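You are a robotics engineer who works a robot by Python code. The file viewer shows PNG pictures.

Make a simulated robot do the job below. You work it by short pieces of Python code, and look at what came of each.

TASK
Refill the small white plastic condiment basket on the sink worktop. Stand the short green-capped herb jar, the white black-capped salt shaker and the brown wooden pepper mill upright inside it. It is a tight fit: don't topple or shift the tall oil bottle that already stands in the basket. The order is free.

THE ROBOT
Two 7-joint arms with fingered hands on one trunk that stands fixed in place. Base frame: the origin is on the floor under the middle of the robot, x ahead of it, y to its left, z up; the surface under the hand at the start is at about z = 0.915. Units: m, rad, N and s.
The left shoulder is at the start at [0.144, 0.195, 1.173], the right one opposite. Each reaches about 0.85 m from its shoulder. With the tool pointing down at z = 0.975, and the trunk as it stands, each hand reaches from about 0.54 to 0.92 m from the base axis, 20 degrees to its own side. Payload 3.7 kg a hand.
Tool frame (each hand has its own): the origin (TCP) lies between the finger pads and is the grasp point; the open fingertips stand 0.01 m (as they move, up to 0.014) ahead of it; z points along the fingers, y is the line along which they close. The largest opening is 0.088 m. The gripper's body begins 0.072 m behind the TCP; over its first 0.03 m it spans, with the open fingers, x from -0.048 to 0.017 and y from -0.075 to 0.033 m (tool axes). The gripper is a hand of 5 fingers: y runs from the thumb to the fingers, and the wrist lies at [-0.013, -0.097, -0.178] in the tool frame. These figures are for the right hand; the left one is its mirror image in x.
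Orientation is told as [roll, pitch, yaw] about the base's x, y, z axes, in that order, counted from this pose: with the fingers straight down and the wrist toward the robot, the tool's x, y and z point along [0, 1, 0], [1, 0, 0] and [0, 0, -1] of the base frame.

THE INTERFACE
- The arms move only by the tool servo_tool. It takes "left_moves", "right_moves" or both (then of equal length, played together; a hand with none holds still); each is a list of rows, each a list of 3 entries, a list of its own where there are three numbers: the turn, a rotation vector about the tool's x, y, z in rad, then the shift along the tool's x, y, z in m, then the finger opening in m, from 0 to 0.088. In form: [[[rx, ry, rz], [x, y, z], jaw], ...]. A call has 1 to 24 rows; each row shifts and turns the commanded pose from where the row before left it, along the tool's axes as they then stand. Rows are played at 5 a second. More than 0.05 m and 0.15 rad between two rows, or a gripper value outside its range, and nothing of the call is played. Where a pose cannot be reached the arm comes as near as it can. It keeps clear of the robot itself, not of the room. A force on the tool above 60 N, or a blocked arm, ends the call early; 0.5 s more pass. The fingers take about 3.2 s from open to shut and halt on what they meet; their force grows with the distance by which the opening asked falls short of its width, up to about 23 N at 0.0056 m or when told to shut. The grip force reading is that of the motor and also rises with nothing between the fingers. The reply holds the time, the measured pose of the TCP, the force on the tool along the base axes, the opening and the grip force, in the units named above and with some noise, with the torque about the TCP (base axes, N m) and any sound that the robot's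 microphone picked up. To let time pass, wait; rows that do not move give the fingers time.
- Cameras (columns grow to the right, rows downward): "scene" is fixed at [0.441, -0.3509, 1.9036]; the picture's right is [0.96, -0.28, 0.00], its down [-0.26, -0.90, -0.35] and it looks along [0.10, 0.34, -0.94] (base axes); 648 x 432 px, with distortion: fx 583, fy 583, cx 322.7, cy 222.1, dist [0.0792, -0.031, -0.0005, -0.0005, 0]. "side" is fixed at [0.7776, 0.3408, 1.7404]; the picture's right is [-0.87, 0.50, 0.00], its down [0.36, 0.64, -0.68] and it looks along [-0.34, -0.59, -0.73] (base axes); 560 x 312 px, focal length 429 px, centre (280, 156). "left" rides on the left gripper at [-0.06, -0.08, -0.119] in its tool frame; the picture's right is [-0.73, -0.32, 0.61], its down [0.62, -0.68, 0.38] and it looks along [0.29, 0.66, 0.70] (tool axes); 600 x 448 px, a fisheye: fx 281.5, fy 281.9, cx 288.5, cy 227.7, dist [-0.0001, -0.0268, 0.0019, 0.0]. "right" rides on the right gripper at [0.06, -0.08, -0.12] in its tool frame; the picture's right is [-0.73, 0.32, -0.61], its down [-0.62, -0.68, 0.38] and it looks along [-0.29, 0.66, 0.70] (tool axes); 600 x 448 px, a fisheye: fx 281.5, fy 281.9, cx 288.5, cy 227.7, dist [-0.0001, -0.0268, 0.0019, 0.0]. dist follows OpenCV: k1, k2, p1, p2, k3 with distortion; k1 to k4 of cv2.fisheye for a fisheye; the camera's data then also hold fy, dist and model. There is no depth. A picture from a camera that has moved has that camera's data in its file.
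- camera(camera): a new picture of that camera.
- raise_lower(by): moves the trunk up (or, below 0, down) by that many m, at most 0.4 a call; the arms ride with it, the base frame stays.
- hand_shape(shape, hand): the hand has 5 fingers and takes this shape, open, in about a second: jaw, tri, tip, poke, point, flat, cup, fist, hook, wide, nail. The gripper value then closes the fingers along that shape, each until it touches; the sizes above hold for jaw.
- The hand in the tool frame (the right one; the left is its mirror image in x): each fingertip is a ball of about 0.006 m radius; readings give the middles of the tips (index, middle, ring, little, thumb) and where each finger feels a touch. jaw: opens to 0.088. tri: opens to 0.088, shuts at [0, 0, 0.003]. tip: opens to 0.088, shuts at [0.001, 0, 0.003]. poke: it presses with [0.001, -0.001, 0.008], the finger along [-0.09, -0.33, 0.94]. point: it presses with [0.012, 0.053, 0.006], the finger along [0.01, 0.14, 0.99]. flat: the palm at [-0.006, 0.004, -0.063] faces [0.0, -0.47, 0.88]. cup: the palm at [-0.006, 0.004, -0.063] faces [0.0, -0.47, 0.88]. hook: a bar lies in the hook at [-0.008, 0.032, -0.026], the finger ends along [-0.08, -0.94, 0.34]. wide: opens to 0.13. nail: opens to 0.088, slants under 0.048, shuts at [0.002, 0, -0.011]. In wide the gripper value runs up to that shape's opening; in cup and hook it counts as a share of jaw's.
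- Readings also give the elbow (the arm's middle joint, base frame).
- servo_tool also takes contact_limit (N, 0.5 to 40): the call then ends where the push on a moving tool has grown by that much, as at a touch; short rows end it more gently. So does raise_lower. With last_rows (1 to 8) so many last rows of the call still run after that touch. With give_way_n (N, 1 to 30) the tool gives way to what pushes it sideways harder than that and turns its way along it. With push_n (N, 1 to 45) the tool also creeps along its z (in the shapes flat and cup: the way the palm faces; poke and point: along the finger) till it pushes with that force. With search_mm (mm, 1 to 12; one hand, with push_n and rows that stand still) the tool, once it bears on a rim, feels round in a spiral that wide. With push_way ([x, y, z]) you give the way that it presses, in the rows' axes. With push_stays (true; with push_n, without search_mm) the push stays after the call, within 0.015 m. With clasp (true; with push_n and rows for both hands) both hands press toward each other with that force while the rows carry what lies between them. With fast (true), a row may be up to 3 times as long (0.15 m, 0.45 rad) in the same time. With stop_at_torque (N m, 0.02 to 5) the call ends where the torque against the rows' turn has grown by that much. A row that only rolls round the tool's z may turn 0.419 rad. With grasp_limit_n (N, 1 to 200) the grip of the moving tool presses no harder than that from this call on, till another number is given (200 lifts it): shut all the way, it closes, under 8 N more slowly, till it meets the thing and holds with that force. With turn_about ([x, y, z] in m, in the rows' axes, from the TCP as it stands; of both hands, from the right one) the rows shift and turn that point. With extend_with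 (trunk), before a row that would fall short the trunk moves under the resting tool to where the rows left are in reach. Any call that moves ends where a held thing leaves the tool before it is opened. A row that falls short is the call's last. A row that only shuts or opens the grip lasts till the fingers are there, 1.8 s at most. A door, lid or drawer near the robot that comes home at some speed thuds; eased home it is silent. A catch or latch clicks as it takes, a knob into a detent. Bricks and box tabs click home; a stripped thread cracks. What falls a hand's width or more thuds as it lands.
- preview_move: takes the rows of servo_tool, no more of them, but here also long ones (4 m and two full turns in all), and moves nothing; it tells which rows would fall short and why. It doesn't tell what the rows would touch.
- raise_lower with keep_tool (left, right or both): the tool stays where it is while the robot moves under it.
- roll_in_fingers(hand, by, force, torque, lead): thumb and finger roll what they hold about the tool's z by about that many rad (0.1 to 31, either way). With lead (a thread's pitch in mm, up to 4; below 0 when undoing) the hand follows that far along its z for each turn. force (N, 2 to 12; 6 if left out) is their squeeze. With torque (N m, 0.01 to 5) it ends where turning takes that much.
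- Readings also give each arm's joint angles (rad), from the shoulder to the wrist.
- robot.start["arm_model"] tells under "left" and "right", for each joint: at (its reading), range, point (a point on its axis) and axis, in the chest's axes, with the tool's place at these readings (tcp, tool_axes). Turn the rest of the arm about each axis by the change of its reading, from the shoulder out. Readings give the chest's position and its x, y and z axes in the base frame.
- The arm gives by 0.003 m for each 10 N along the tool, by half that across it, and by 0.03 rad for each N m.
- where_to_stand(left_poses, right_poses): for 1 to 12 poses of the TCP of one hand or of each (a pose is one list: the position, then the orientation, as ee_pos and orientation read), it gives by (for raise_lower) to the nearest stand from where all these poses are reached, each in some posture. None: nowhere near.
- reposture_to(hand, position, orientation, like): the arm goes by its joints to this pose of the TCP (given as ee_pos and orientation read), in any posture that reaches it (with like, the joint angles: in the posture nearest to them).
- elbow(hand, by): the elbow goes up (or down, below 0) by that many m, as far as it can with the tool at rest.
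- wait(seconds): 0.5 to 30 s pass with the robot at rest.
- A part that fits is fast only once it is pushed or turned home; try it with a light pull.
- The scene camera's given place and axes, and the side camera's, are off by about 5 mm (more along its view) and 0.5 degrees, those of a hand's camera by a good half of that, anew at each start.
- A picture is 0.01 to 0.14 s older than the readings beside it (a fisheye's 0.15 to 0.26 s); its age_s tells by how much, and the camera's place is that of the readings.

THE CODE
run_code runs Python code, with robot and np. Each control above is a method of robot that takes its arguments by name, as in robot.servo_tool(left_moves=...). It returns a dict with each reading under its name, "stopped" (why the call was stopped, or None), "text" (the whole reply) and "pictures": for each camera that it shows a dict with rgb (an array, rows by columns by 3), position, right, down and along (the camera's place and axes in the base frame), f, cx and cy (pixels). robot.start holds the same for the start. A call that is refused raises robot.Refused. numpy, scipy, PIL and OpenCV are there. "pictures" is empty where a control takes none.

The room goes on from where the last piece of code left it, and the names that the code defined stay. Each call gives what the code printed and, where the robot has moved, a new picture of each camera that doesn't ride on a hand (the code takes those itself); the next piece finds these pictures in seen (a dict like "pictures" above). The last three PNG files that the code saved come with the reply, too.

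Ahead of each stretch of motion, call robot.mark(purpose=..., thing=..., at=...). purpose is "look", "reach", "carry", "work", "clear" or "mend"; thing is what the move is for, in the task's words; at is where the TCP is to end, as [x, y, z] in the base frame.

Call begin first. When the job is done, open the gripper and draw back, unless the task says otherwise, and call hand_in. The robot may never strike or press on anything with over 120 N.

Request:
begin()

```text
The code runs in /workdir/runs/start0.
time: 0.0
left_ee_pos: [0.5995, 0.1049, 1.1941]
left_orientation: [0.0, -0.001, 0.0]
left_ft_force: [-0.2, 0.3, 0.2]
left_ft_torque: [0.03, 0.04, 0.01]
left_grip_width: 0.0875
left_finger_force: 0.1
left_shape: jaw
left_fingertips: [[-0.0054, 0.0485, 0.0022], [0.0092, 0.0497, 0.0024], [0.023, 0.0496, 0.0005], [0.0361, 0.0475, -0.0162], [-0.0004, -0.0503, 0.0007]]
left_joint angles: [1.843, 0.548, -0.85, 1.916, 1.077, -2.011, 1.04]
left_elbow: [0.441, 0.3473, 1.1761]
right_ee_pos: [0.4878, -0.3464, 1.198]
right_orientation: [0.001, 0.0, 0.001]
right_ft_force: [-0.9, 0.3, 0.5]
right_ft_torque: [-0.01, 0.02, 0.02]
right_grip_width: 0.0877
right_finger_force: 0.1
right_shape: jaw
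right_fingertips: [[0.0053, 0.0494, 0.0013], [-0.0092, 0.0508, 0.0029], [-0.0237, 0.0497, 0.0], [-0.036, 0.0481, -0.0162], [-0.0005, -0.0495, 0.0009]]
right_joint angles: [1.388, 1.283, -0.216, 2.149, -1.679, 1.894, -2.491]
right_elbow: [0.2455, -0.5123, 1.1502]
trunk travel left (down, up): [-0.194, 0.222]
chest position: [0.1251, -0.0005, 1.1794]
chest axes: [[0.9481, -0.0002, -0.3181], [0.0002, 1.0, 0.0], [0.3181, -0.0001, 0.9481]]
at 0 s; pictures: scene, side
```

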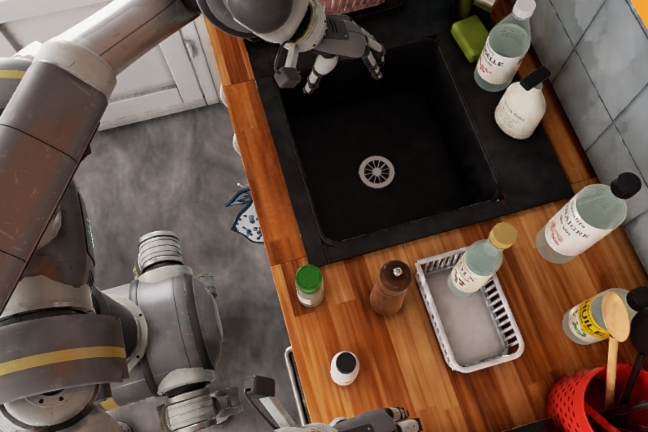

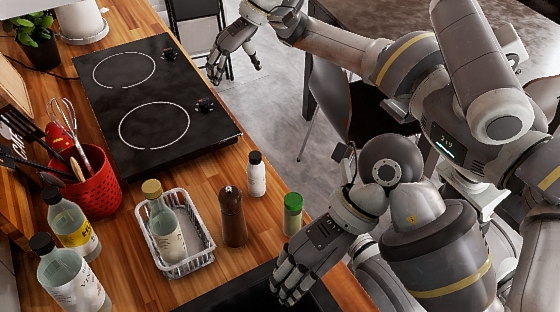

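```python
from PIL import Image
import cv2, json
print(robot.start.keys())
P=robot.start['pictures']
for k,v in P.items():
    print(k,{a:(b if a!='rgb' else b.shape) for a,b in v.items()})
print(robot.start['arm_model'])
def crop(p,box,s,name):
    im=Image.fromarray(np.asarray(p['rgb']).astype(np.uint8)).crop(box)
    im=im.resize((im.width*s,im.height*s),Image.BICUBIC); im.save(name)
crop(P['scene'],(270,200,560,432),4,'a.png')
crop(P['side'],(110,130,330,300),5,'b.png')
r=robot.camera(camera='right')
print(r['text'])
Image.fromarray(r['pictures']['right']['rgb']).resize((1200,896),Image.BICUBIC).save('c.png')
```

```text
dict_keys(['stopped', 'text', 'time', 'left_ee_pos', 'left_orientation', 'left_ft_force', 'left_ft_torque', 'left_grip_width', 'left_finger_force', 'left_shape', 'left_fingertips', 'left_joint angles', 'left_elbow', 'right_ee_pos', 'right_orientation', 'right_ft_force', 'right_ft_torque', 'right_grip_width', 'right_finger_force', 'right_shape', 'right_fingertips', 'right_joint angles', 'right_elbow', 'trunk travel left (down, up)', 'chest position', 'chest axes', 'pictures', 'arm_model'])
scene {'position': array([ 0.441 , -0.3509,  1.9036]), 'right': array([ 0.9614, -0.2753,  0.    ]), 'down': array([-0.2579, -0.9008, -0.3493]), 'along': array([ 0.0962,  0.3358, -0.937 ]), 'f': 583.0, 'cx': 322.7, 'cy': 222.1, 'fy': 583.0, 'dist': array([ 0.0792, -0.031 , -0.0005, -0.0005,  0.    ]), 'model': 'radial', 'age_s': 0.08, 'rgb': (432, 648, 3)}
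right {'position': array([ 0.4057, -0.2868,  1.318 ]), 'right': array([ 0.3232, -0.7249,  0.6082]), 'down': array([-0.6816, -0.6243, -0.3818]), 'along': array([ 0.6565, -0.2912, -0.6959]), 'f': 281.5, 'cx': 288.5, 'cy': 227.7, 'fy': 281.9, 'dist': array([-0.0001, -0.0268,  0.0019,  0.    ]), 'model': 'fisheye', 'age_s': 0.234, 'rgb': (448, 600, 3)}
left {'position': array([0.5195, 0.0469, 1.3127]), 'right': array([-0.3225, -0.7268, -0.6064]), 'down': array([-0.6812,  0.6231, -0.3845]), 'along': array([ 0.6572,  0.289 , -0.696 ]), 'f': 281.5, 'cx': 288.5, 'cy': 227.7, 'fy': 281.9, 'dist': array([-0.0001, -0.0268,  0.0019,  0.    ]), 'model': 'fisheye', 'age_s': 0.193, 'rgb': (448, 600, 3)}
side {'position': array([0.7776, 0.3408, 1.7404]), 'right': array([-0.8687,  0.4953,  0.    ]), 'down': array([ 0.3634,  0.6374, -0.6794]), 'along': array([-0.3365, -0.5902, -0.7337]), 'f': 428.6, 'cx': 280.0, 'cy': 156.0, 'age_s': 0.069, 'rgb': (312, 560, 3)}
{'left': {'at': [1.84359, 0.54838, -0.8505, 1.91724, 1.07739, -2.0101, 1.03952], 'range': [[-1.15192, 2.96706], [-0.40143, 2.56563], [-2.56563, 2.56563], [0.03491, 2.51327], [-2.86234, 2.86234], [-2.00713, 2.00713], [-3.00197, 3.00197]], 'point': [[0.02, 0.125, 0.0], [0.02, 0.195, 0.0], [0.1021, 0.247, 0.023], [0.2995, 0.3492, 0.0987], [0.3157, 0.2807, 0.1736], [0.2967, 0.1177, 0.3028], [0.342, 0.1177, 0.2717]], 'axis': [[0.0, -1.0, 0.0], [-0.2694, 0.0, 0.963], [-0.8218, -0.5212, -0.2299], [0.5336, -0.5629, -0.6312], [0.0913, 0.7803, -0.6187], [-0.4878, -0.5066, -0.7109], [-0.8246, 0.0001, 0.5657]], 'slides': [False, False, False, False, False, False, False], 'tcp': [0.4451, 0.1051, 0.1651], 'tool_axes': [[0.0002, 1.0, 0.0], [0.9481, -0.0002, 0.3181], [0.3181, 0.0, -0.9481]]}, 'right': {'at': [1.38823, 1.28317, -0.2166, 2.14815, -1.67953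, 1.89316, -2.49093], 'range': [[-1.15192, 2.96706], [-0.40143, 2.56563], [-2.56563, 2.56563], [0.03491, 2.51327], [-2.86234, 2.86234], [-2.00713, 2.00713], [-3.00197, 3.00197]], 'point': [[0.02, -0.125, 0.0], [0.02, -0.195, 0.0], [0.0478, -0.2907, -0.0051], [0.1242, -0.5123, 0.0105], [0.1538, -0.4789, 0.1031], [0.1885, -0.3589, 0.2706], [0.2338, -0.3589, 0.2394]], 'axis': [[0.0, -1.0, 0.0], [-0.1816, 0.0, -0.9834], [0.2789, -0.9589, -0.0515], [-0.8819, -0.277, 0.3814], [0.1661, 0.5745, 0.8015], [-0.3428, 0.7957, -0.4993], [0.8243, -0.0001, -0.5661]], 'slides': [False, False, False, False, False, False, False], 'tcp': [0.3368, -0.3463, 0.1327], 'tool_axes': [[0.0001, 1.0, 0.0], [0.9482, -0.0001, 0.3177], [0.3177, -0.0001, -0.9482]]}}
taken
at 0 s; pictures: a.png, b.png, c.png
```

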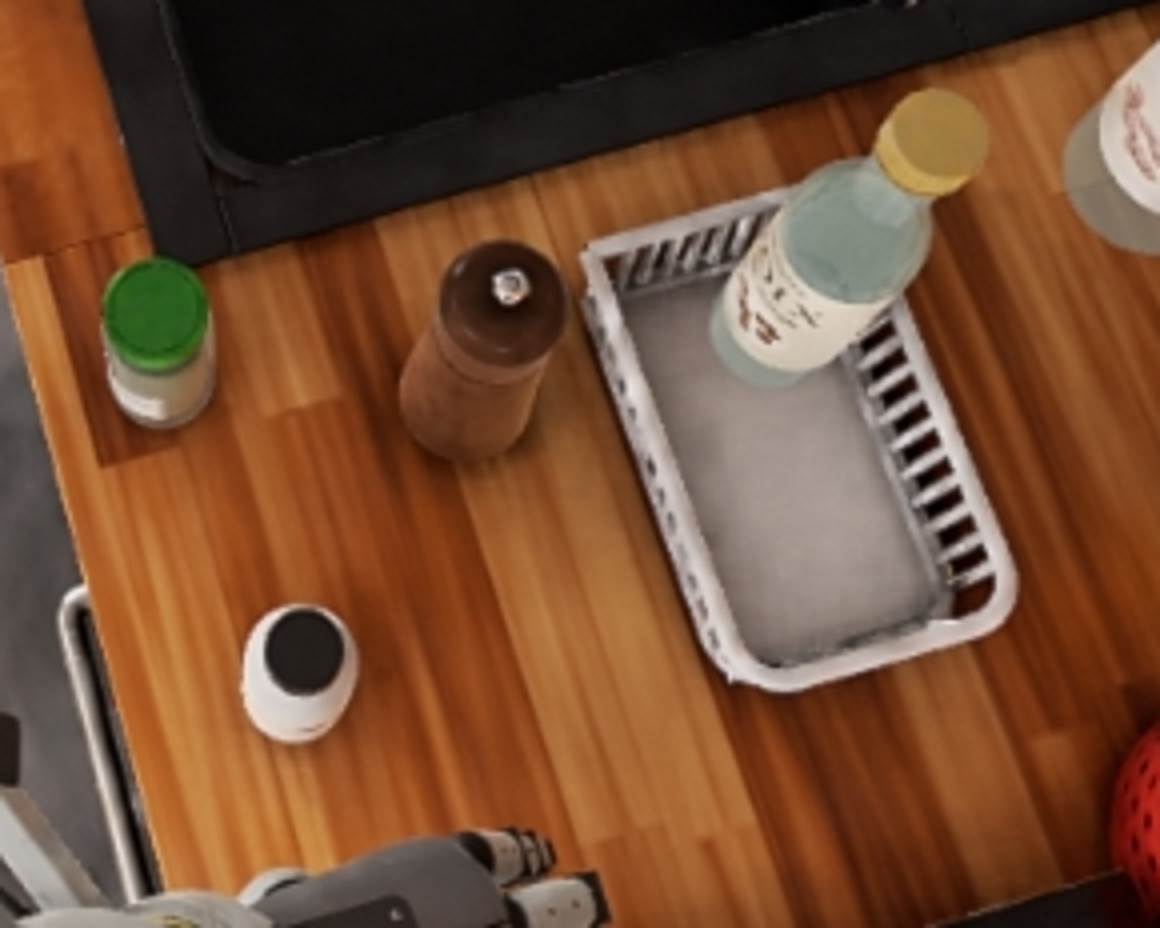

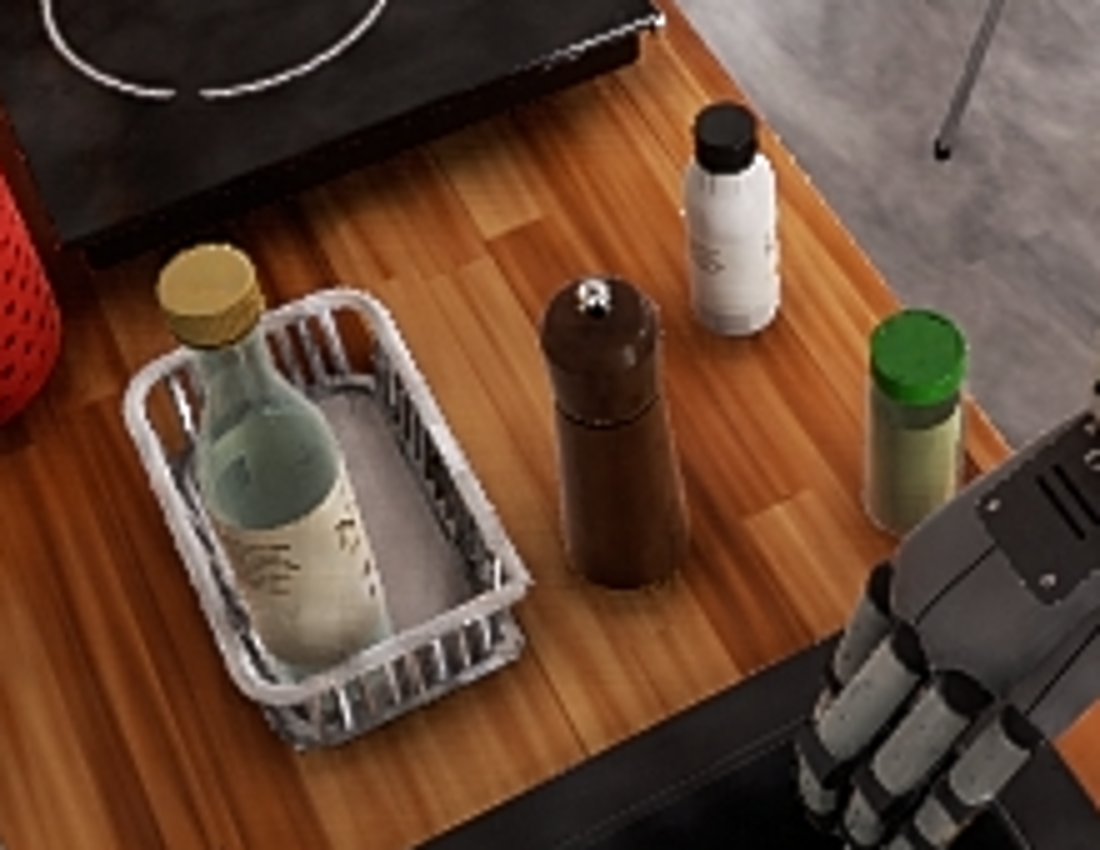

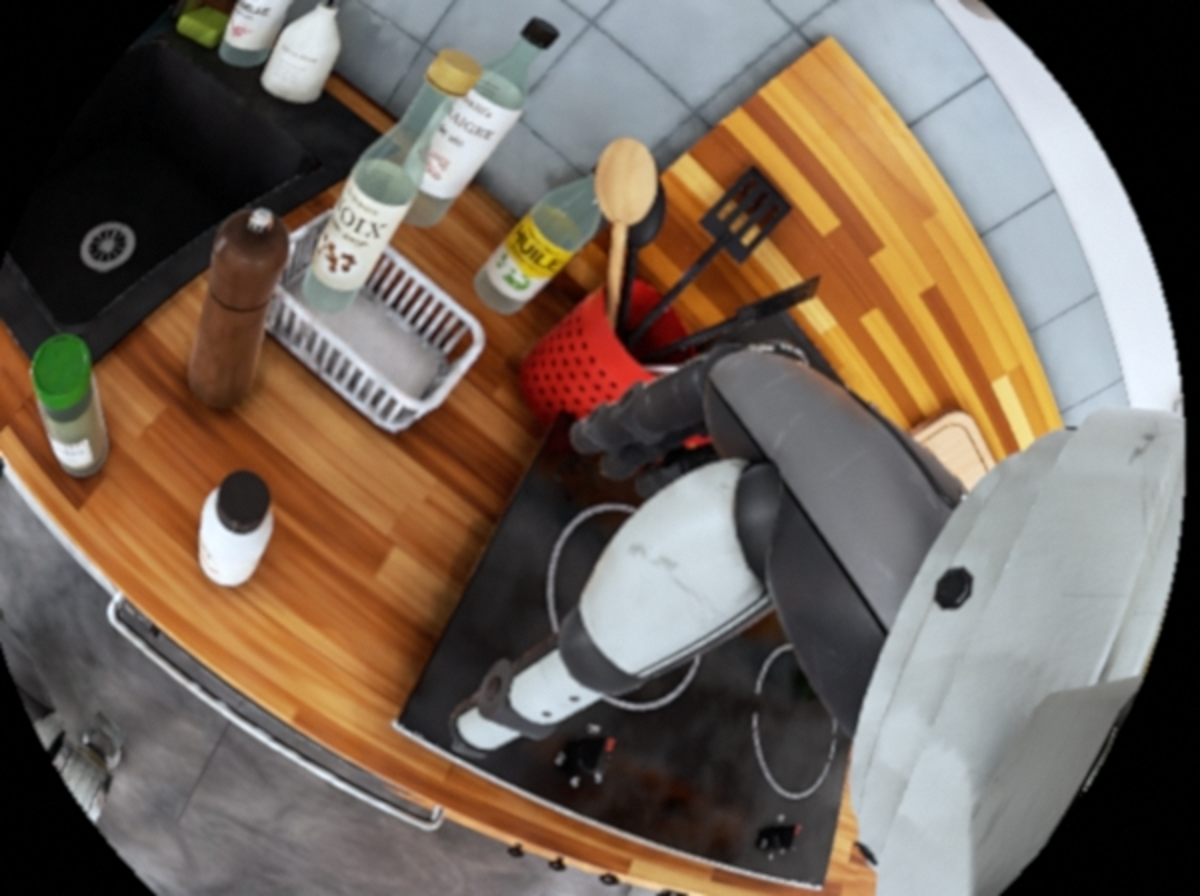

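```python
def ray(p,uv):
    uv=np.array(uv,float).reshape(-1,1,2)
    K=np.array([[p['f'],0,p['cx']],[0,p.get('fy',p['f']),p['cy']],[0,0,1]])
    m=p.get('model')
    if m=='fisheye': n=cv2.fisheye.undistortPoints(uv,K,np.array(p['dist'],float))
    elif m=='radial': n=cv2.undistortPoints(uv,K,np.array(p['dist'],float))
    else: n=cv2.undistortPoints(uv,K,None)
    n=n.reshape(-1,2)
    d=n[:,:1]*p['right']+n[:,1:]*p['down']+p['along']
    d/=np.linalg.norm(d,axis=1,keepdims=True)
    return d[0] if len(d)==1 else d
def proj(p,X):
    X=np.array(X,float).reshape(-1,3)-p['position']
    c=np.stack([X@p['right'],X@p['down'],X@p['along']],1)
    K=np.array([[p['f'],0,p['cx']],[0,p.get('fy',p['f']),p['cy']],[0,0,1]])
    m=p.get('model')
    if m=='fisheye':
        r=np.hypot(c[:,0],c[:,1]); th=np.arctan2(r,c[:,2]); k=p['dist']
        td=th*(1+k[0]*th**2+k[1]*th**4+k[2]*th**6+k[3]*th**8)
        o=np.stack([K[0,0]*td*c[:,0]/r+K[0,2],K[1,1]*td*c[:,1]/r+K[1,2]],1)
    else:
        o=cv2.projectPoints(c,np.zeros(3),np.zeros(3),K,np.array(p['dist'],float) if m=='radial' else None)[0].reshape(-1,2)
    return o
def onz(p,uv,z):
    d=ray(p,uv); return p['position']+d*(z-p['position'][2])/d[2]
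def tri(obs):
    A=np.zeros((3,3));b=np.zeros(3)
    for p,uv in obs:
        d=ray(p,uv);M=np.eye(3)-np.outer(d,d);A+=M;b+=M@p['position']
    X=np.linalg.solve(A,b)
    return X,[np.round(proj(p,X)[0]-uv,1) for p,uv in obs]
np.set_printoptions(precision=4,suppress=True)
S0,D0,R0,L0=P['scene'],P['side'],P['right'],P['left']
sa=lambda u,v:(270+(u+.5)/4-.5,200+(v+.5)/4-.5)
sb=lambda u,v:(110+(u+.5)/5-.5,130+(v+.5)/5-.5)
sc=lambda u,v:((u+.5)/2-.5,(v+.5)/2-.5)
for n,a,b,c in [('herb',(155,305),(918,345),(61,364)),('salt',(303,649),(725,125),(243,495)),('pep',(510,286),(593,295),(260,219)),('oil',(938,134),(207,279),(457,65))]:
    print(n,tri([(S0,sa(*a)),(D0,sb(*b))]),tri([(S0,sa(*a)),(D0,sb(*b)),(R0,sc(*c))]))
Image.fromarray(L0['rgb']).resize((1200,896),Image.BICUBIC).save('a.png')
crop(R0,(0,10,270,310),4,'b.png')
```

```text
herb (array([ 0.4854, -0.1158,  1.0252]), [array([0.1, 0. ]), array([ 0.1, -0. ])]) (array([ 0.4844, -0.1146,  1.0264]), [array([-0.7, -0.7]), array([ 0.8, -0.2]), array([ 2.4, -0.1])])
salt (array([ 0.5021, -0.2574,  1.0365]), [array([0.1, 0. ]), array([ 0., -0.])]) (array([ 0.5016, -0.2541,  1.0385]), [array([-0.9, -2.3]), array([0.9, 0.2]), array([4.6, 1.5])])
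pep (array([ 0.6077, -0.1605,  1.086 ]), [array([ 0., -0.]), array([-0., -0.])]) (array([ 0.6064, -0.1581,  1.0866]), [array([-1.4, -1.4]), array([1.1, 0.4]), array([4.1, 0.6])])
oil (array([ 0.742 , -0.1687,  1.1696]), [array([-0.9, -0. ]), array([-0.7, -0.1])]) (array([ 0.741 , -0.1661,  1.1678]), [array([-2.8, -1.1]), array([0.6, 1.4]), array([4.5, 0.4])])
at 0 s; pictures: a.png, b.png
```

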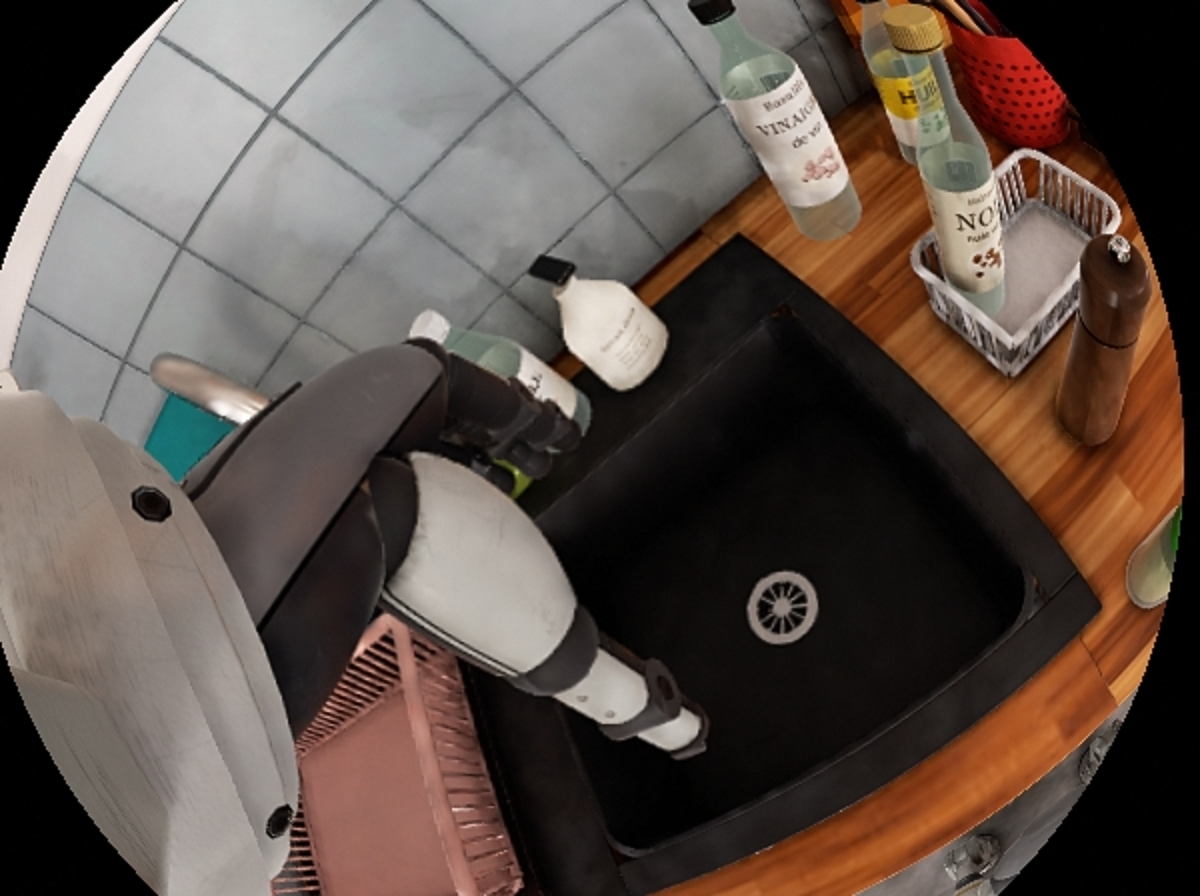

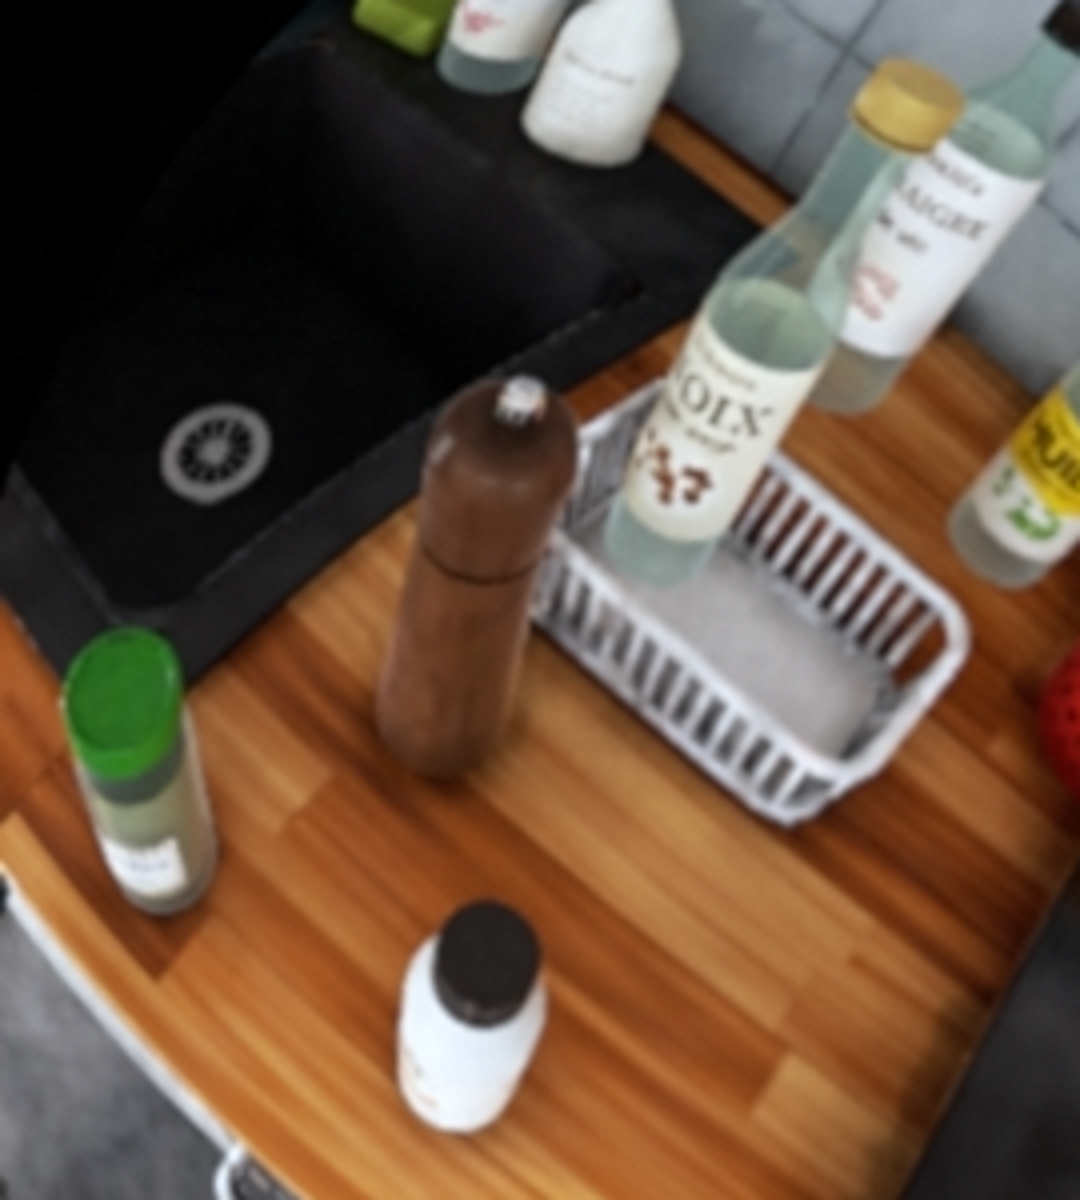

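```python
def avg(cam,n=6):
    ps=[robot.camera(camera=cam)['pictures'][cam] for _ in range(n)]
    p=dict(ps[-1]); p['rgb']=np.mean([q['rgb'].astype(float) for q in ps],0).round().astype(np.uint8)
    for k in ['position','right','down','along']: p[k]=np.mean([q[k] for q in ps],0)
    return p
S0,D0,R0,L0=[avg(c) for c in ['scene','side','right','left']]
crop(S0,(200,0,648,432),3,'a.png')
crop(D0,(0,0,400,312),4,'b.png')
crop(L0,(320,0,600,340),4,'c.png')
```

```text
at 0 s; pictures: a.png, b.png, c.png
```

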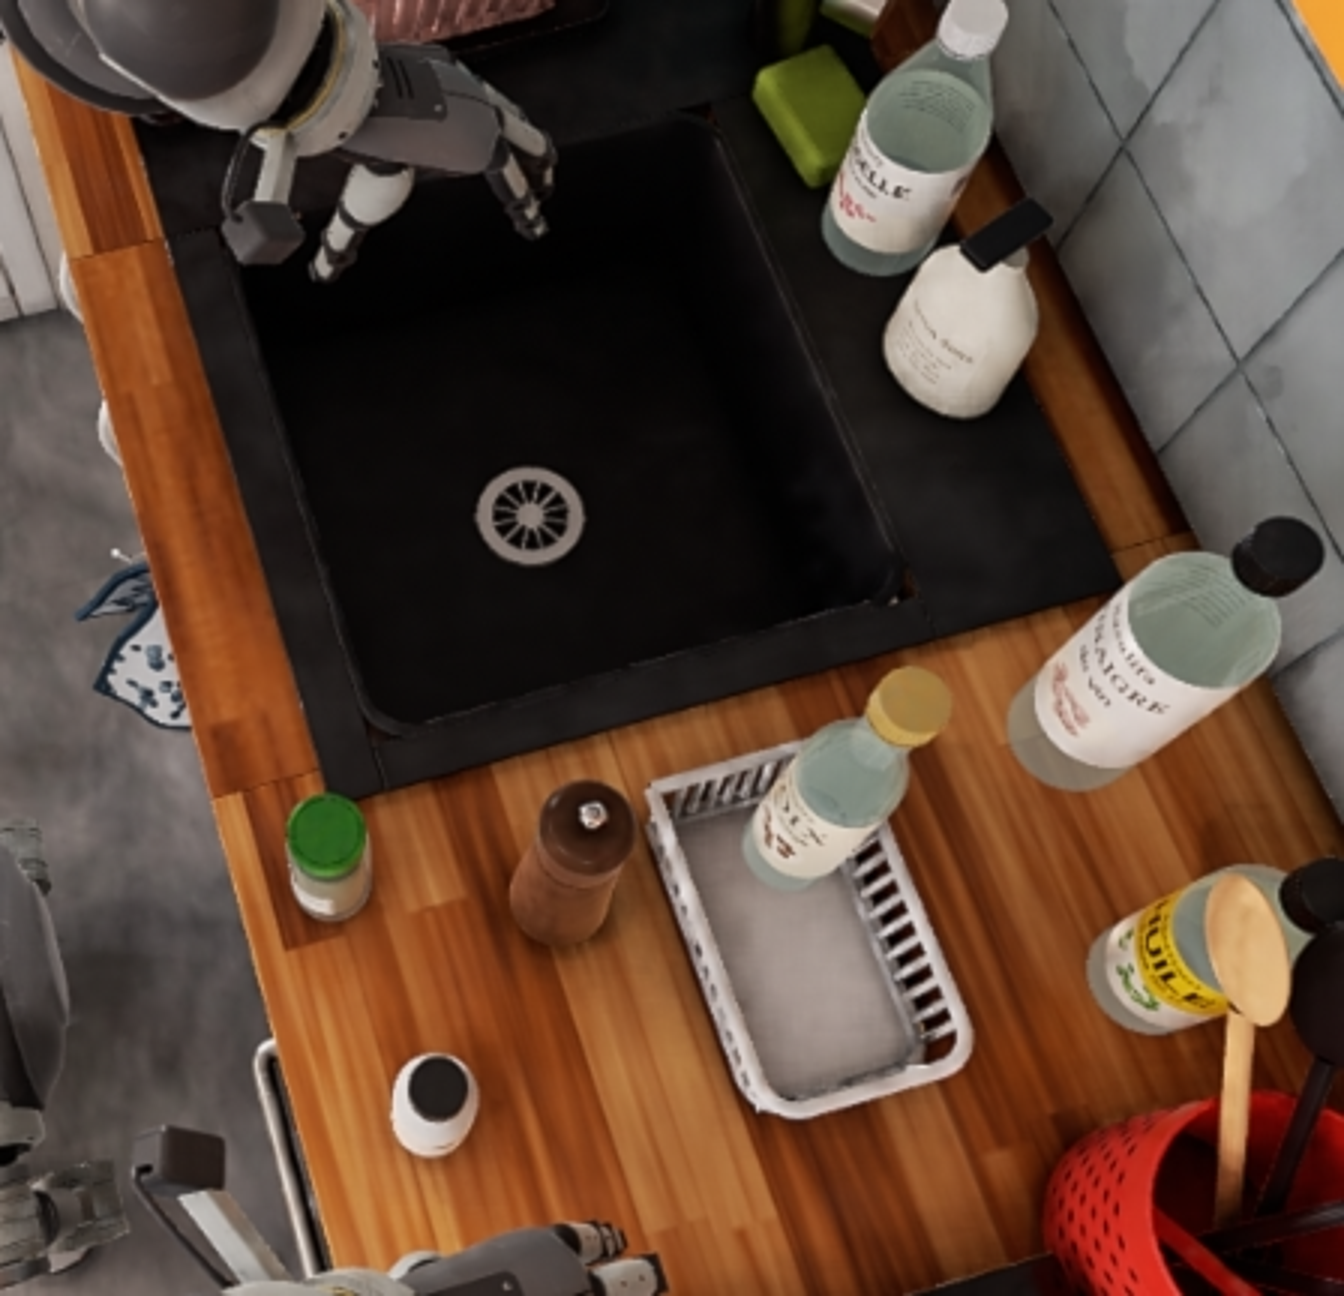

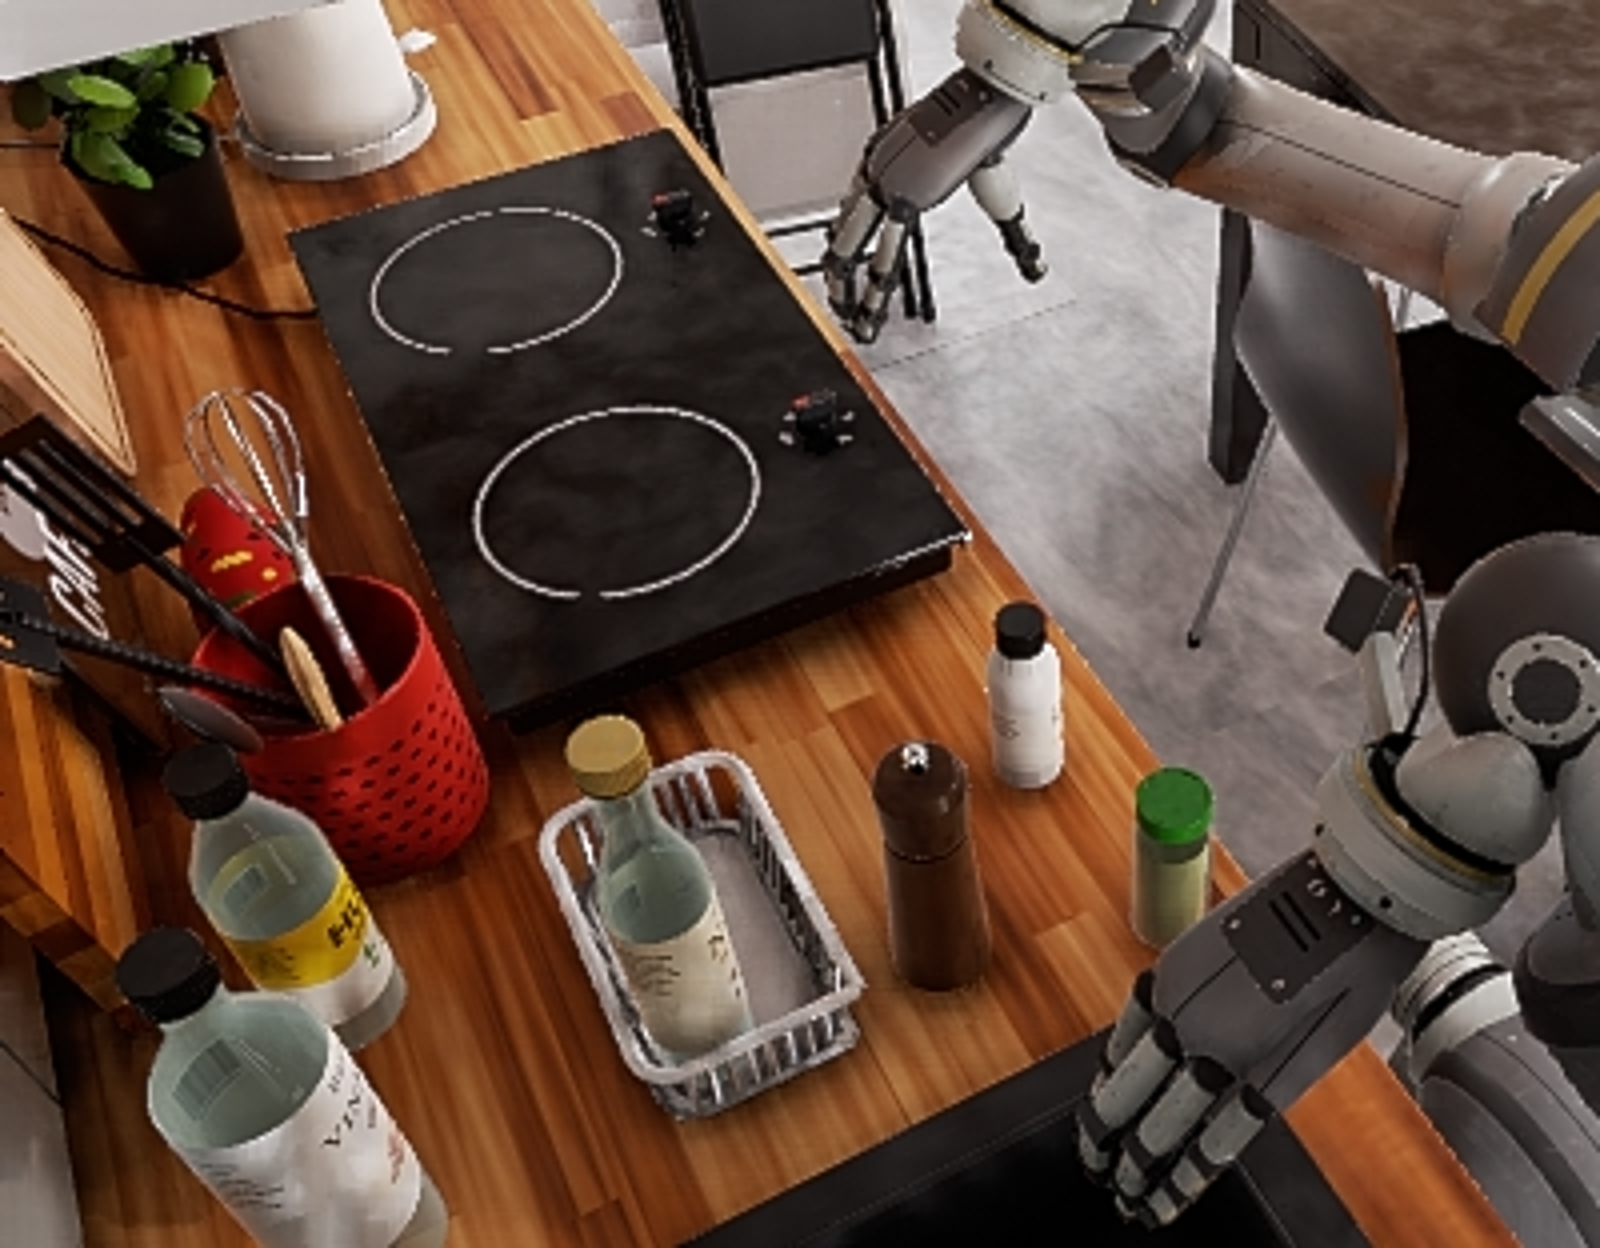

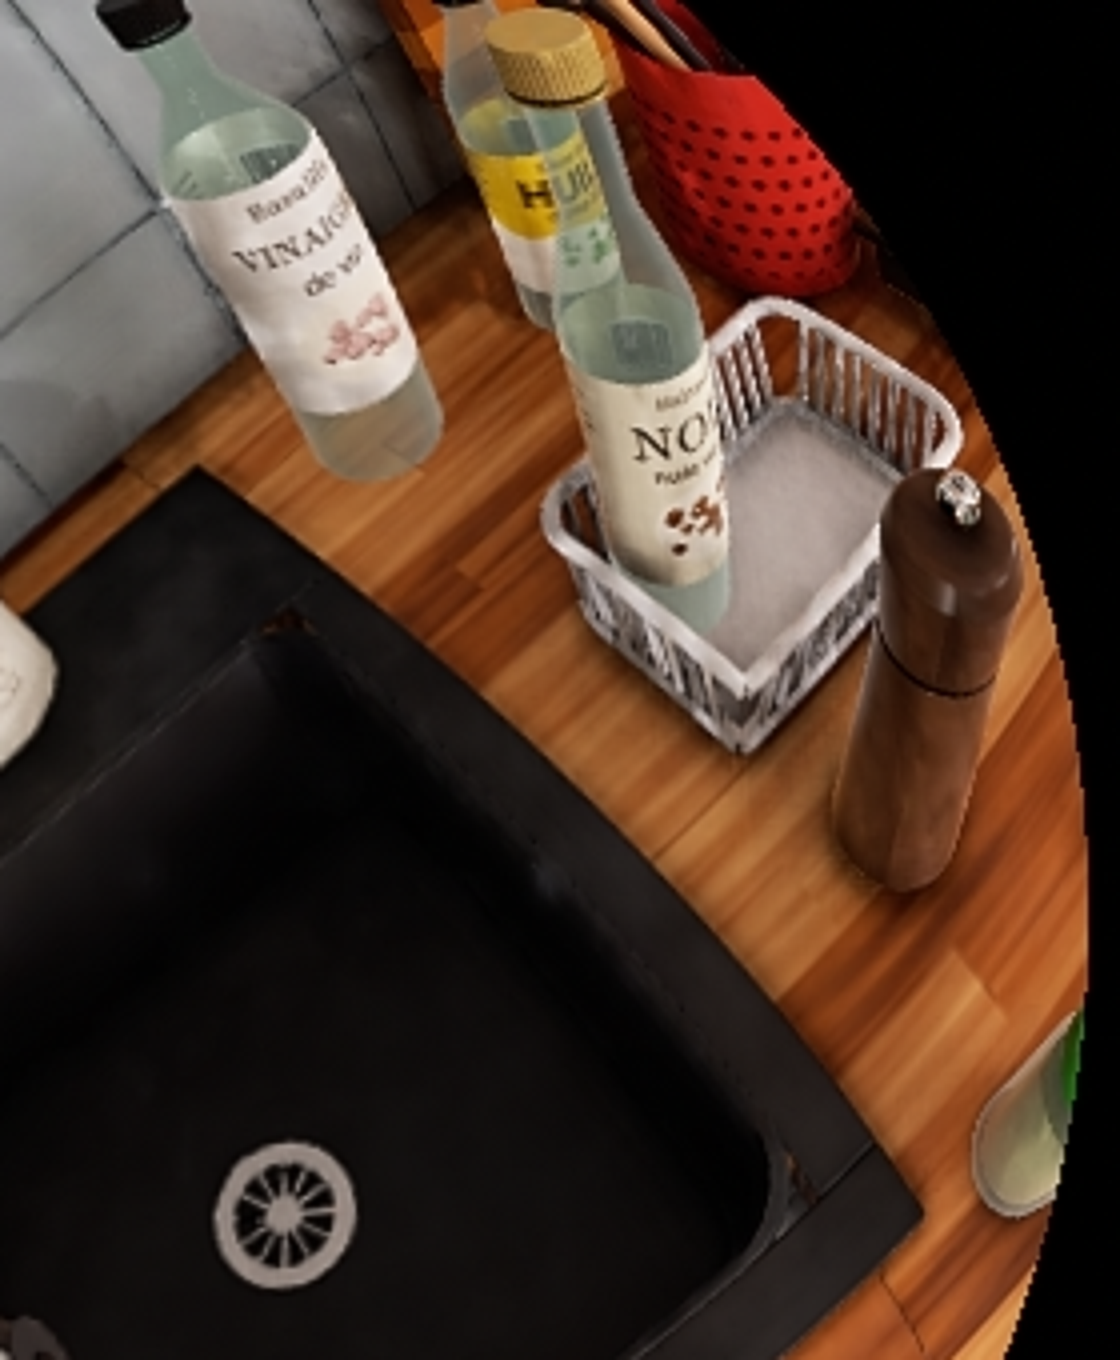

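```python
from scipy.optimize import least_squares
from scipy.spatial.transform import Rotation as Rot
def mk(ox,oy,s): return lambda u,v:np.array((ox+(u+.5)/s-.5,oy+(v+.5)/s-.5))
s3,d4,l4,r4,h2=mk(200,0,3),mk(0,0,4),mk(320,0,4),mk(0,10,4),mk(0,0,2)
F={'drain':dict(S=s3(530,515),L=l4(285,1215),R=r4(216,453)),
'pep':dict(S=s3(592,814),D=d4(914,756),L=l4(958,493),R=r4(521,396)),
'oil':dict(S=s3(914,700),D=d4(605,743),L=l4(540,36),R=r4(912,90)),
'herb':dict(S=s3(326,829),D=d4(1175,796),R=r4(122,690)),
'salt':dict(S=s3(437,1086),D=d4(1020,620),R=r4(488,950)),
'vin':dict(S=s3(1286,551),D=d4(160,958),R=h2(541,29)),
'sinkc':dict(S=s3(1123,588),L=l4(197,463)),
'hob':dict(D=d4(968,535),R=h2(394,724)),
'plank':dict(S=s3(465,900),D=d4(1086,912),L=l4(958,951),R=r4(332,778)),
'bk':dict(S=s3(648,787),D=d4(864,985),L=l4(742,692)),
'tile1':dict(S=s3(1240,365),L=h2(614,191)),
'tile2':dict(S=s3(1123,146),L=h2(513,89)),
}
C0=dict(S=S0,D=D0,L=L0,R=R0)
for k,f in F.items(): print(k,tri([(C0[c],uv) for c,uv in f.items()]))
def adj(p,x):
    q=dict(p);R=Rot.from_rotvec(x[3:6]).as_matrix()
    q['position']=p['position']+x[:3]
    for k in ['right','down','along']: q[k]=R@p[k]
    return q
```

```text
drain (array([0.7022, 0.1478, 0.7448]), [array([-1.7, -0.3]), array([-0.4, -0.2]), array([ 1.2, -0.1])])
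pep (array([ 0.606 , -0.1581,  1.0875]), [array([-1.4, -1.3]), array([ 1.3, -0. ]), array([-0.8, -0.1]), array([4. , 0.8])])
oil (array([ 0.7403, -0.1664,  1.168 ]), [array([-3.4, -0.7]), array([1. , 1.1]), array([-1.4,  0.1]), array([5.2, 0.6])])
herb (array([ 0.4841, -0.1146,  1.026 ]), [array([-0.9, -0.7]), array([ 0.8, -0.1]), array([ 2.4, -0.2])])
salt (array([ 0.5017, -0.2541,  1.0387]), [array([-0.8, -2.2]), array([0.8, 0.2]), array([4.2, 1.4])])
vin (array([ 0.9239, -0.1453,  1.1697]), [array([-4.4, -0.8]), array([0.2, 2.5]), array([4.3, 0.3])])
sinkc (array([ 1.    , -0.0707,  0.9078]), [array([ 0.2, -0.2]), array([0.2, 0. ])])
hob (array([ 0.4634, -0.4049,  0.9576]), [array([1.5, 0.5]), array([ 3. , -0.9])])
plank (array([ 0.546 , -0.1424,  0.921 ]), [array([-6.6, -2.7]), array([-8.1,  1.5]), array([3.7, 1.3]), array([-1.6, -0.1])])
bk (array([ 0.6647, -0.1259,  0.9685]), [array([-1. , -0.2]), array([-0.5,  0.7]), array([ 0.6, -1.1])])
tile1 (array([1.0555, 0.0048, 1.0175]), [array([-0.2,  1. ]), array([-0.8, -0. ])])
tile2 (array([0.9052, 0.0284, 1.2216]), [array([-1.2, 10.4]), array([-10.2,   1.1])])
at 0 s; pictures: none, as the robot has not moved
```

```python
F.pop('tile2',None); F['plank']={k:v for k,v in F['plank'].items() if k in 'LR'}; F.pop('plank')
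sig=dict(S=(0.004,0.006),D=(0.004,0.006),L=(0.0025,0.004),R=(0.0025,0.004))
names=list(F)
def BA():
    x0=np.concatenate([np.zeros(24)]+[tri([(C0[c],uv) for c,uv in F[k].items()])[0] for k in names])
    def res(x):
        C={c:adj(C0[c],x[6*i:6*i+6]) for i,c in enumerate('SDLR')}
        r=[]
        for i,c in enumerate('SDLR'):
            r+=list(x[6*i:6*i+3]/sig[c][0])+list(x[6*i+3:6*i+6]/sig[c][1])
        for j,k in enumerate(names):
            for c,uv in F[k].items(): r+=list((proj(C[c],x[24+3*j:27+3*j])[0]-uv)/0.5)
        return np.array(r)
    s=least_squares(res,x0,x_scale=0.005,loss='soft_l1',f_scale=2)
    return s
s=BA();x=s.x
C={c:adj(C0[c],x[6*i:6*i+6]) for i,c in enumerate('SDLR')}
cal={c:x[6*i:6*i+6].copy() for i,c in enumerate('SDLR')}
print(cal)
cov=np.linalg.inv(s.jac.T@s.jac)
for j,k in enumerate(names): print(k,tri([(C[c],uv) for c,uv in F[k].items()]),np.sqrt(np.diag(cov))[24+3*j:27+3*j])
# orthographic views
def ortho(p,z,x0=0.62,x1=0.84,y0=-0.36,y1=-0.08,res=0.0004,grid=True):
    xs=np.arange(x0,x1,res);ys=np.arange(y1,y0,-res)
    X,Y=np.meshgrid(xs,ys);uv=proj(p,np.stack([X.ravel(),Y.ravel(),np.full(X.size,z)],1)).reshape(*X.shape,2).astype(np.float32)
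    im=cv2.remap(np.ascontiguousarray(p['rgb']),uv[...,0],uv[...,1],cv2.INTER_CUBIC)
    if grid:
        for gx in np.arange(np.ceil(x0/.02)*.02,x1,.02):
            for gy in np.arange(np.ceil(y0/.02)*.02,y1,.02):
                cv2.circle(im,(int(round((gx-x0)/res)),int(round((y1-gy)/res))),1,(0,255,255),-1)
            cv2.putText(im,'%.2f'%gx,(int((gx-x0)/res)-14,12),0,.38,(0,255,255),1)
        for gy in np.arange(np.ceil(y0/.02)*.02,y1,.02): cv2.putText(im,'%.2f'%gy,(0,int((y1-gy)/res)+4),0,.38,(0,255,255),1)
    return im
Image.fromarray(np.hstack([ortho(C[c],0.968) for c in 'SDR'])).save('a.png')
Image.fromarray(np.hstack([ortho(C[c],0.918) for c in 'SDL'])).save('b.png')
```

```text
{'S': array([ 0.0007,  0.0021, -0.0082,  0.0024,  0.0008,  0.0032]), 'D': array([ 0.    ,  0.0021,  0.0004,  0.0024,  0.0006, -0.0006]), 'L': array([ 0.0006,  0.0021, -0.0003, -0.0012,  0.0008,  0.0003]), 'R': array([-0.0009, -0.0049,  0.0027,  0.0007, -0.002 , -0.0024])}
drain (array([0.7024, 0.1488, 0.7438]), [array([0.1, 0.1]), array([-0.1, -0.3]), array([-0.3,  0.1])]) [0.0033 0.0037 0.0076]
pep (array([ 0.6064, -0.1572,  1.086 ]), [array([ 0.6, -0.3]), array([ 0.2, -0.6]), array([-0.5,  0.4]), array([-0.1,  0.5])]) [0.002  0.0023 0.0028]
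oil (array([ 0.7403, -0.1657,  1.1676]), [array([-0.2,  0.1]), array([ 0.1, -0. ]), array([-0.3, -0.1]), array([0.2, 0.1])]) [0.0023 0.0023 0.0025]
herb (array([ 0.4838, -0.113 ,  1.0223]), [array([-0.2,  0.2]), array([-0. ,  0.1]), array([ 0.1, -0.3])]) [0.0019 0.0024 0.0034]
salt (array([ 0.5014, -0.2536,  1.0355]), [array([0.1, 0.1]), array([-0.1, -0. ]), array([-0.3,  0. ])]) [0.002  0.0026 0.0037]
vin (array([ 0.9226, -0.1451,  1.1697]), [array([-0.2,  0.3]), array([0.1, 0.3]), array([ 0.3, -0.2])]) [0.003  0.0024 0.0028]
sinkc (array([ 0.9923, -0.0677,  0.9132]), [array([ 0.4, -0.6]), array([0.6, 0.1])]) [0.0042 0.0028 0.0047]
hob (array([ 0.4619, -0.4107,  0.9494]), [array([0.2, 0.1]), array([ 0.4, -0.1])]) [0.0022 0.0039 0.0058]
bk (array([ 0.6636, -0.1227,  0.9684]), [array([-0.2, -0.4]), array([-0.5,  0.2]), array([0.7, 0.2])]) [0.0023 0.0024 0.0038]
tile1 (array([1.0469, 0.0069, 1.0214]), [array([-0.1,  0.6]), array([-0.4, -0. ])]) [0.0043 0.0028 0.004 ]
at 0 s; pictures: a.png, b.png
```

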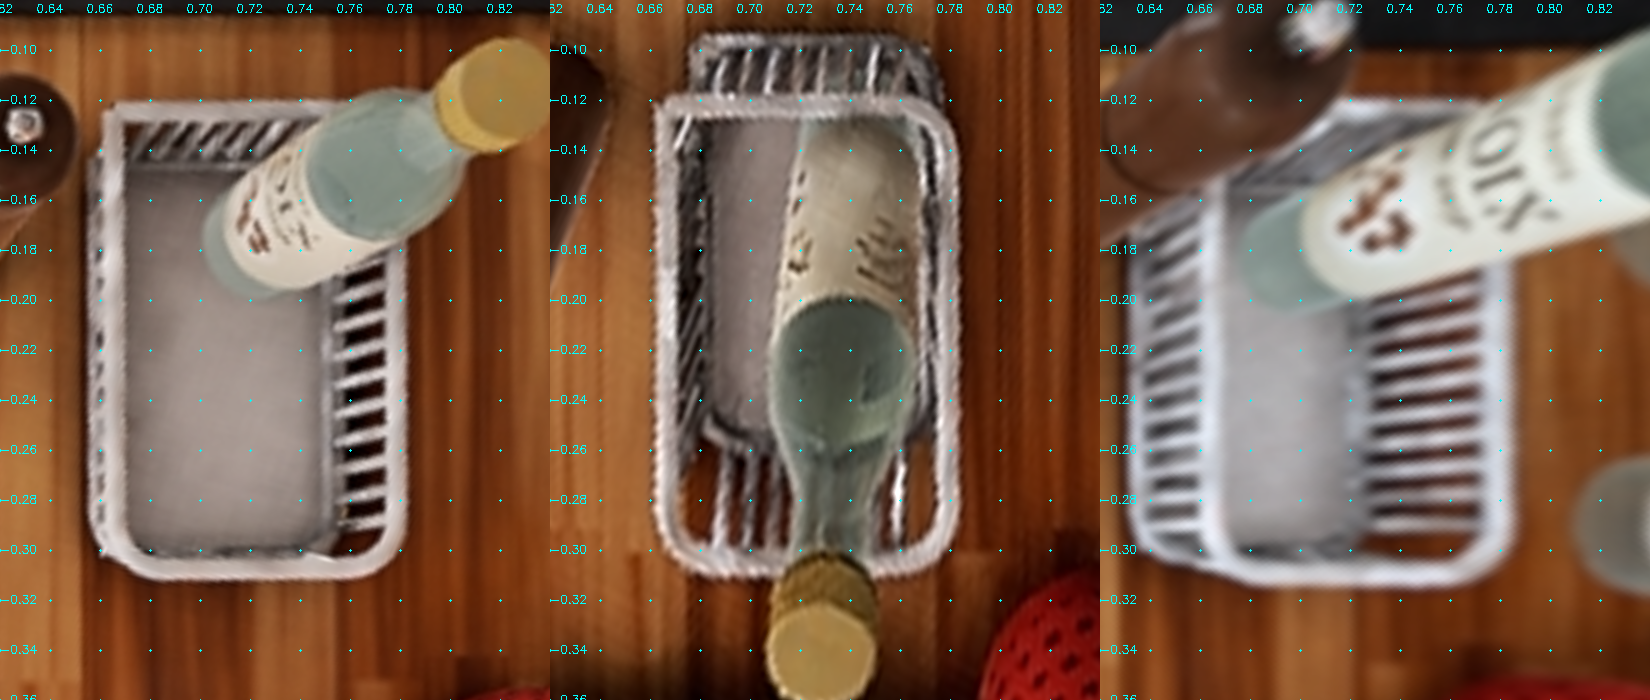

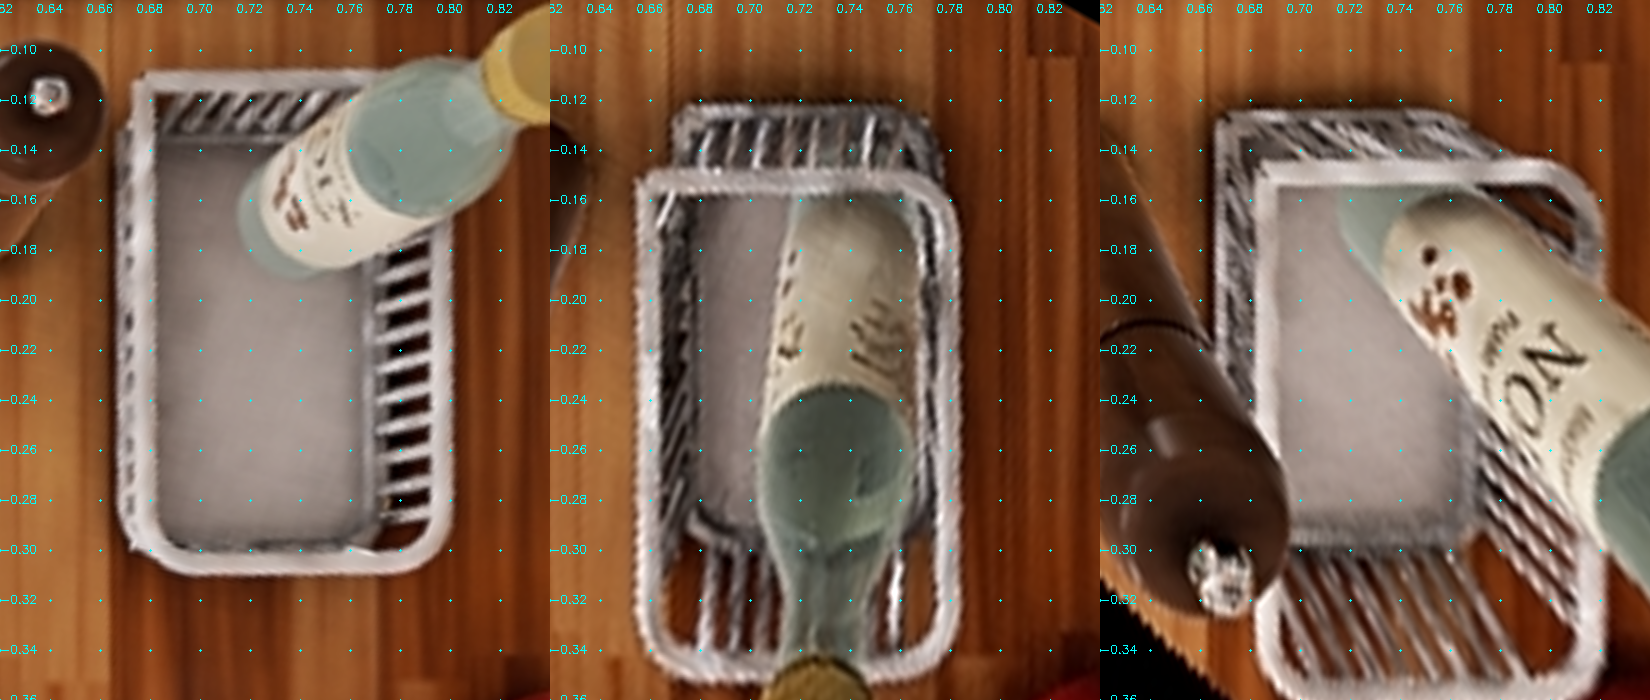

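```python
def profile(p,xy,z0=0.89,z1=1.11,w=0.045,res=0.0003):
    # vertical plane through axis, facing camera
    d=np.array(xy)-p['position'][:2];d/=np.linalg.norm(d);r=np.array([d[1],-d[0]])
    us=np.arange(-w,w,res);zs=np.arange(z1,z0,-res);U,Z=np.meshgrid(us,zs)
    X=np.stack([xy[0]+U.ravel()*r[0],xy[1]+U.ravel()*r[1],Z.ravel()],1)
    uv=proj(p,X).reshape(*U.shape,2).astype(np.float32)
    im=cv2.remap(np.ascontiguousarray(p['rgb']),uv[...,0],uv[...,1],cv2.INTER_CUBIC)
    for gz in np.arange(np.ceil(z0/.01)*.01,z1,.01):
        for gu in np.arange(-.04,.041,.01):
            cv2.circle(im,(int(round((gu+w)/res)),int(round((z1-gz)/res))),1,(0,255,255) if abs(gu)>1e-6 else (255,0,255),-1)
        cv2.putText(im,'%.2f'%gz,(0,int((z1-gz)/res)-2),0,.35,(0,255,255),1)
    return im
pos=dict(herb=(0.4838,-0.113),salt=(0.5014,-0.2536),pep=(0.6064,-0.1572),oil=(0.7403,-0.1657))
Image.fromarray(np.hstack([profile(C[c],pos['pep']) for c in 'SDRL'])).save('a.png')
Image.fromarray(np.hstack([profile(C[c],pos[k],z1=1.07) for k in ['herb','salt'] for c in 'SDR'])).save('b.png')
Image.fromarray(np.hstack([profile(C[c],pos['oil'],z1=1.2,res=0.0004) for c in 'SDRL'])).save('c.png')
```

```text
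at 0 s; pictures: a.png, b.png, c.png
```

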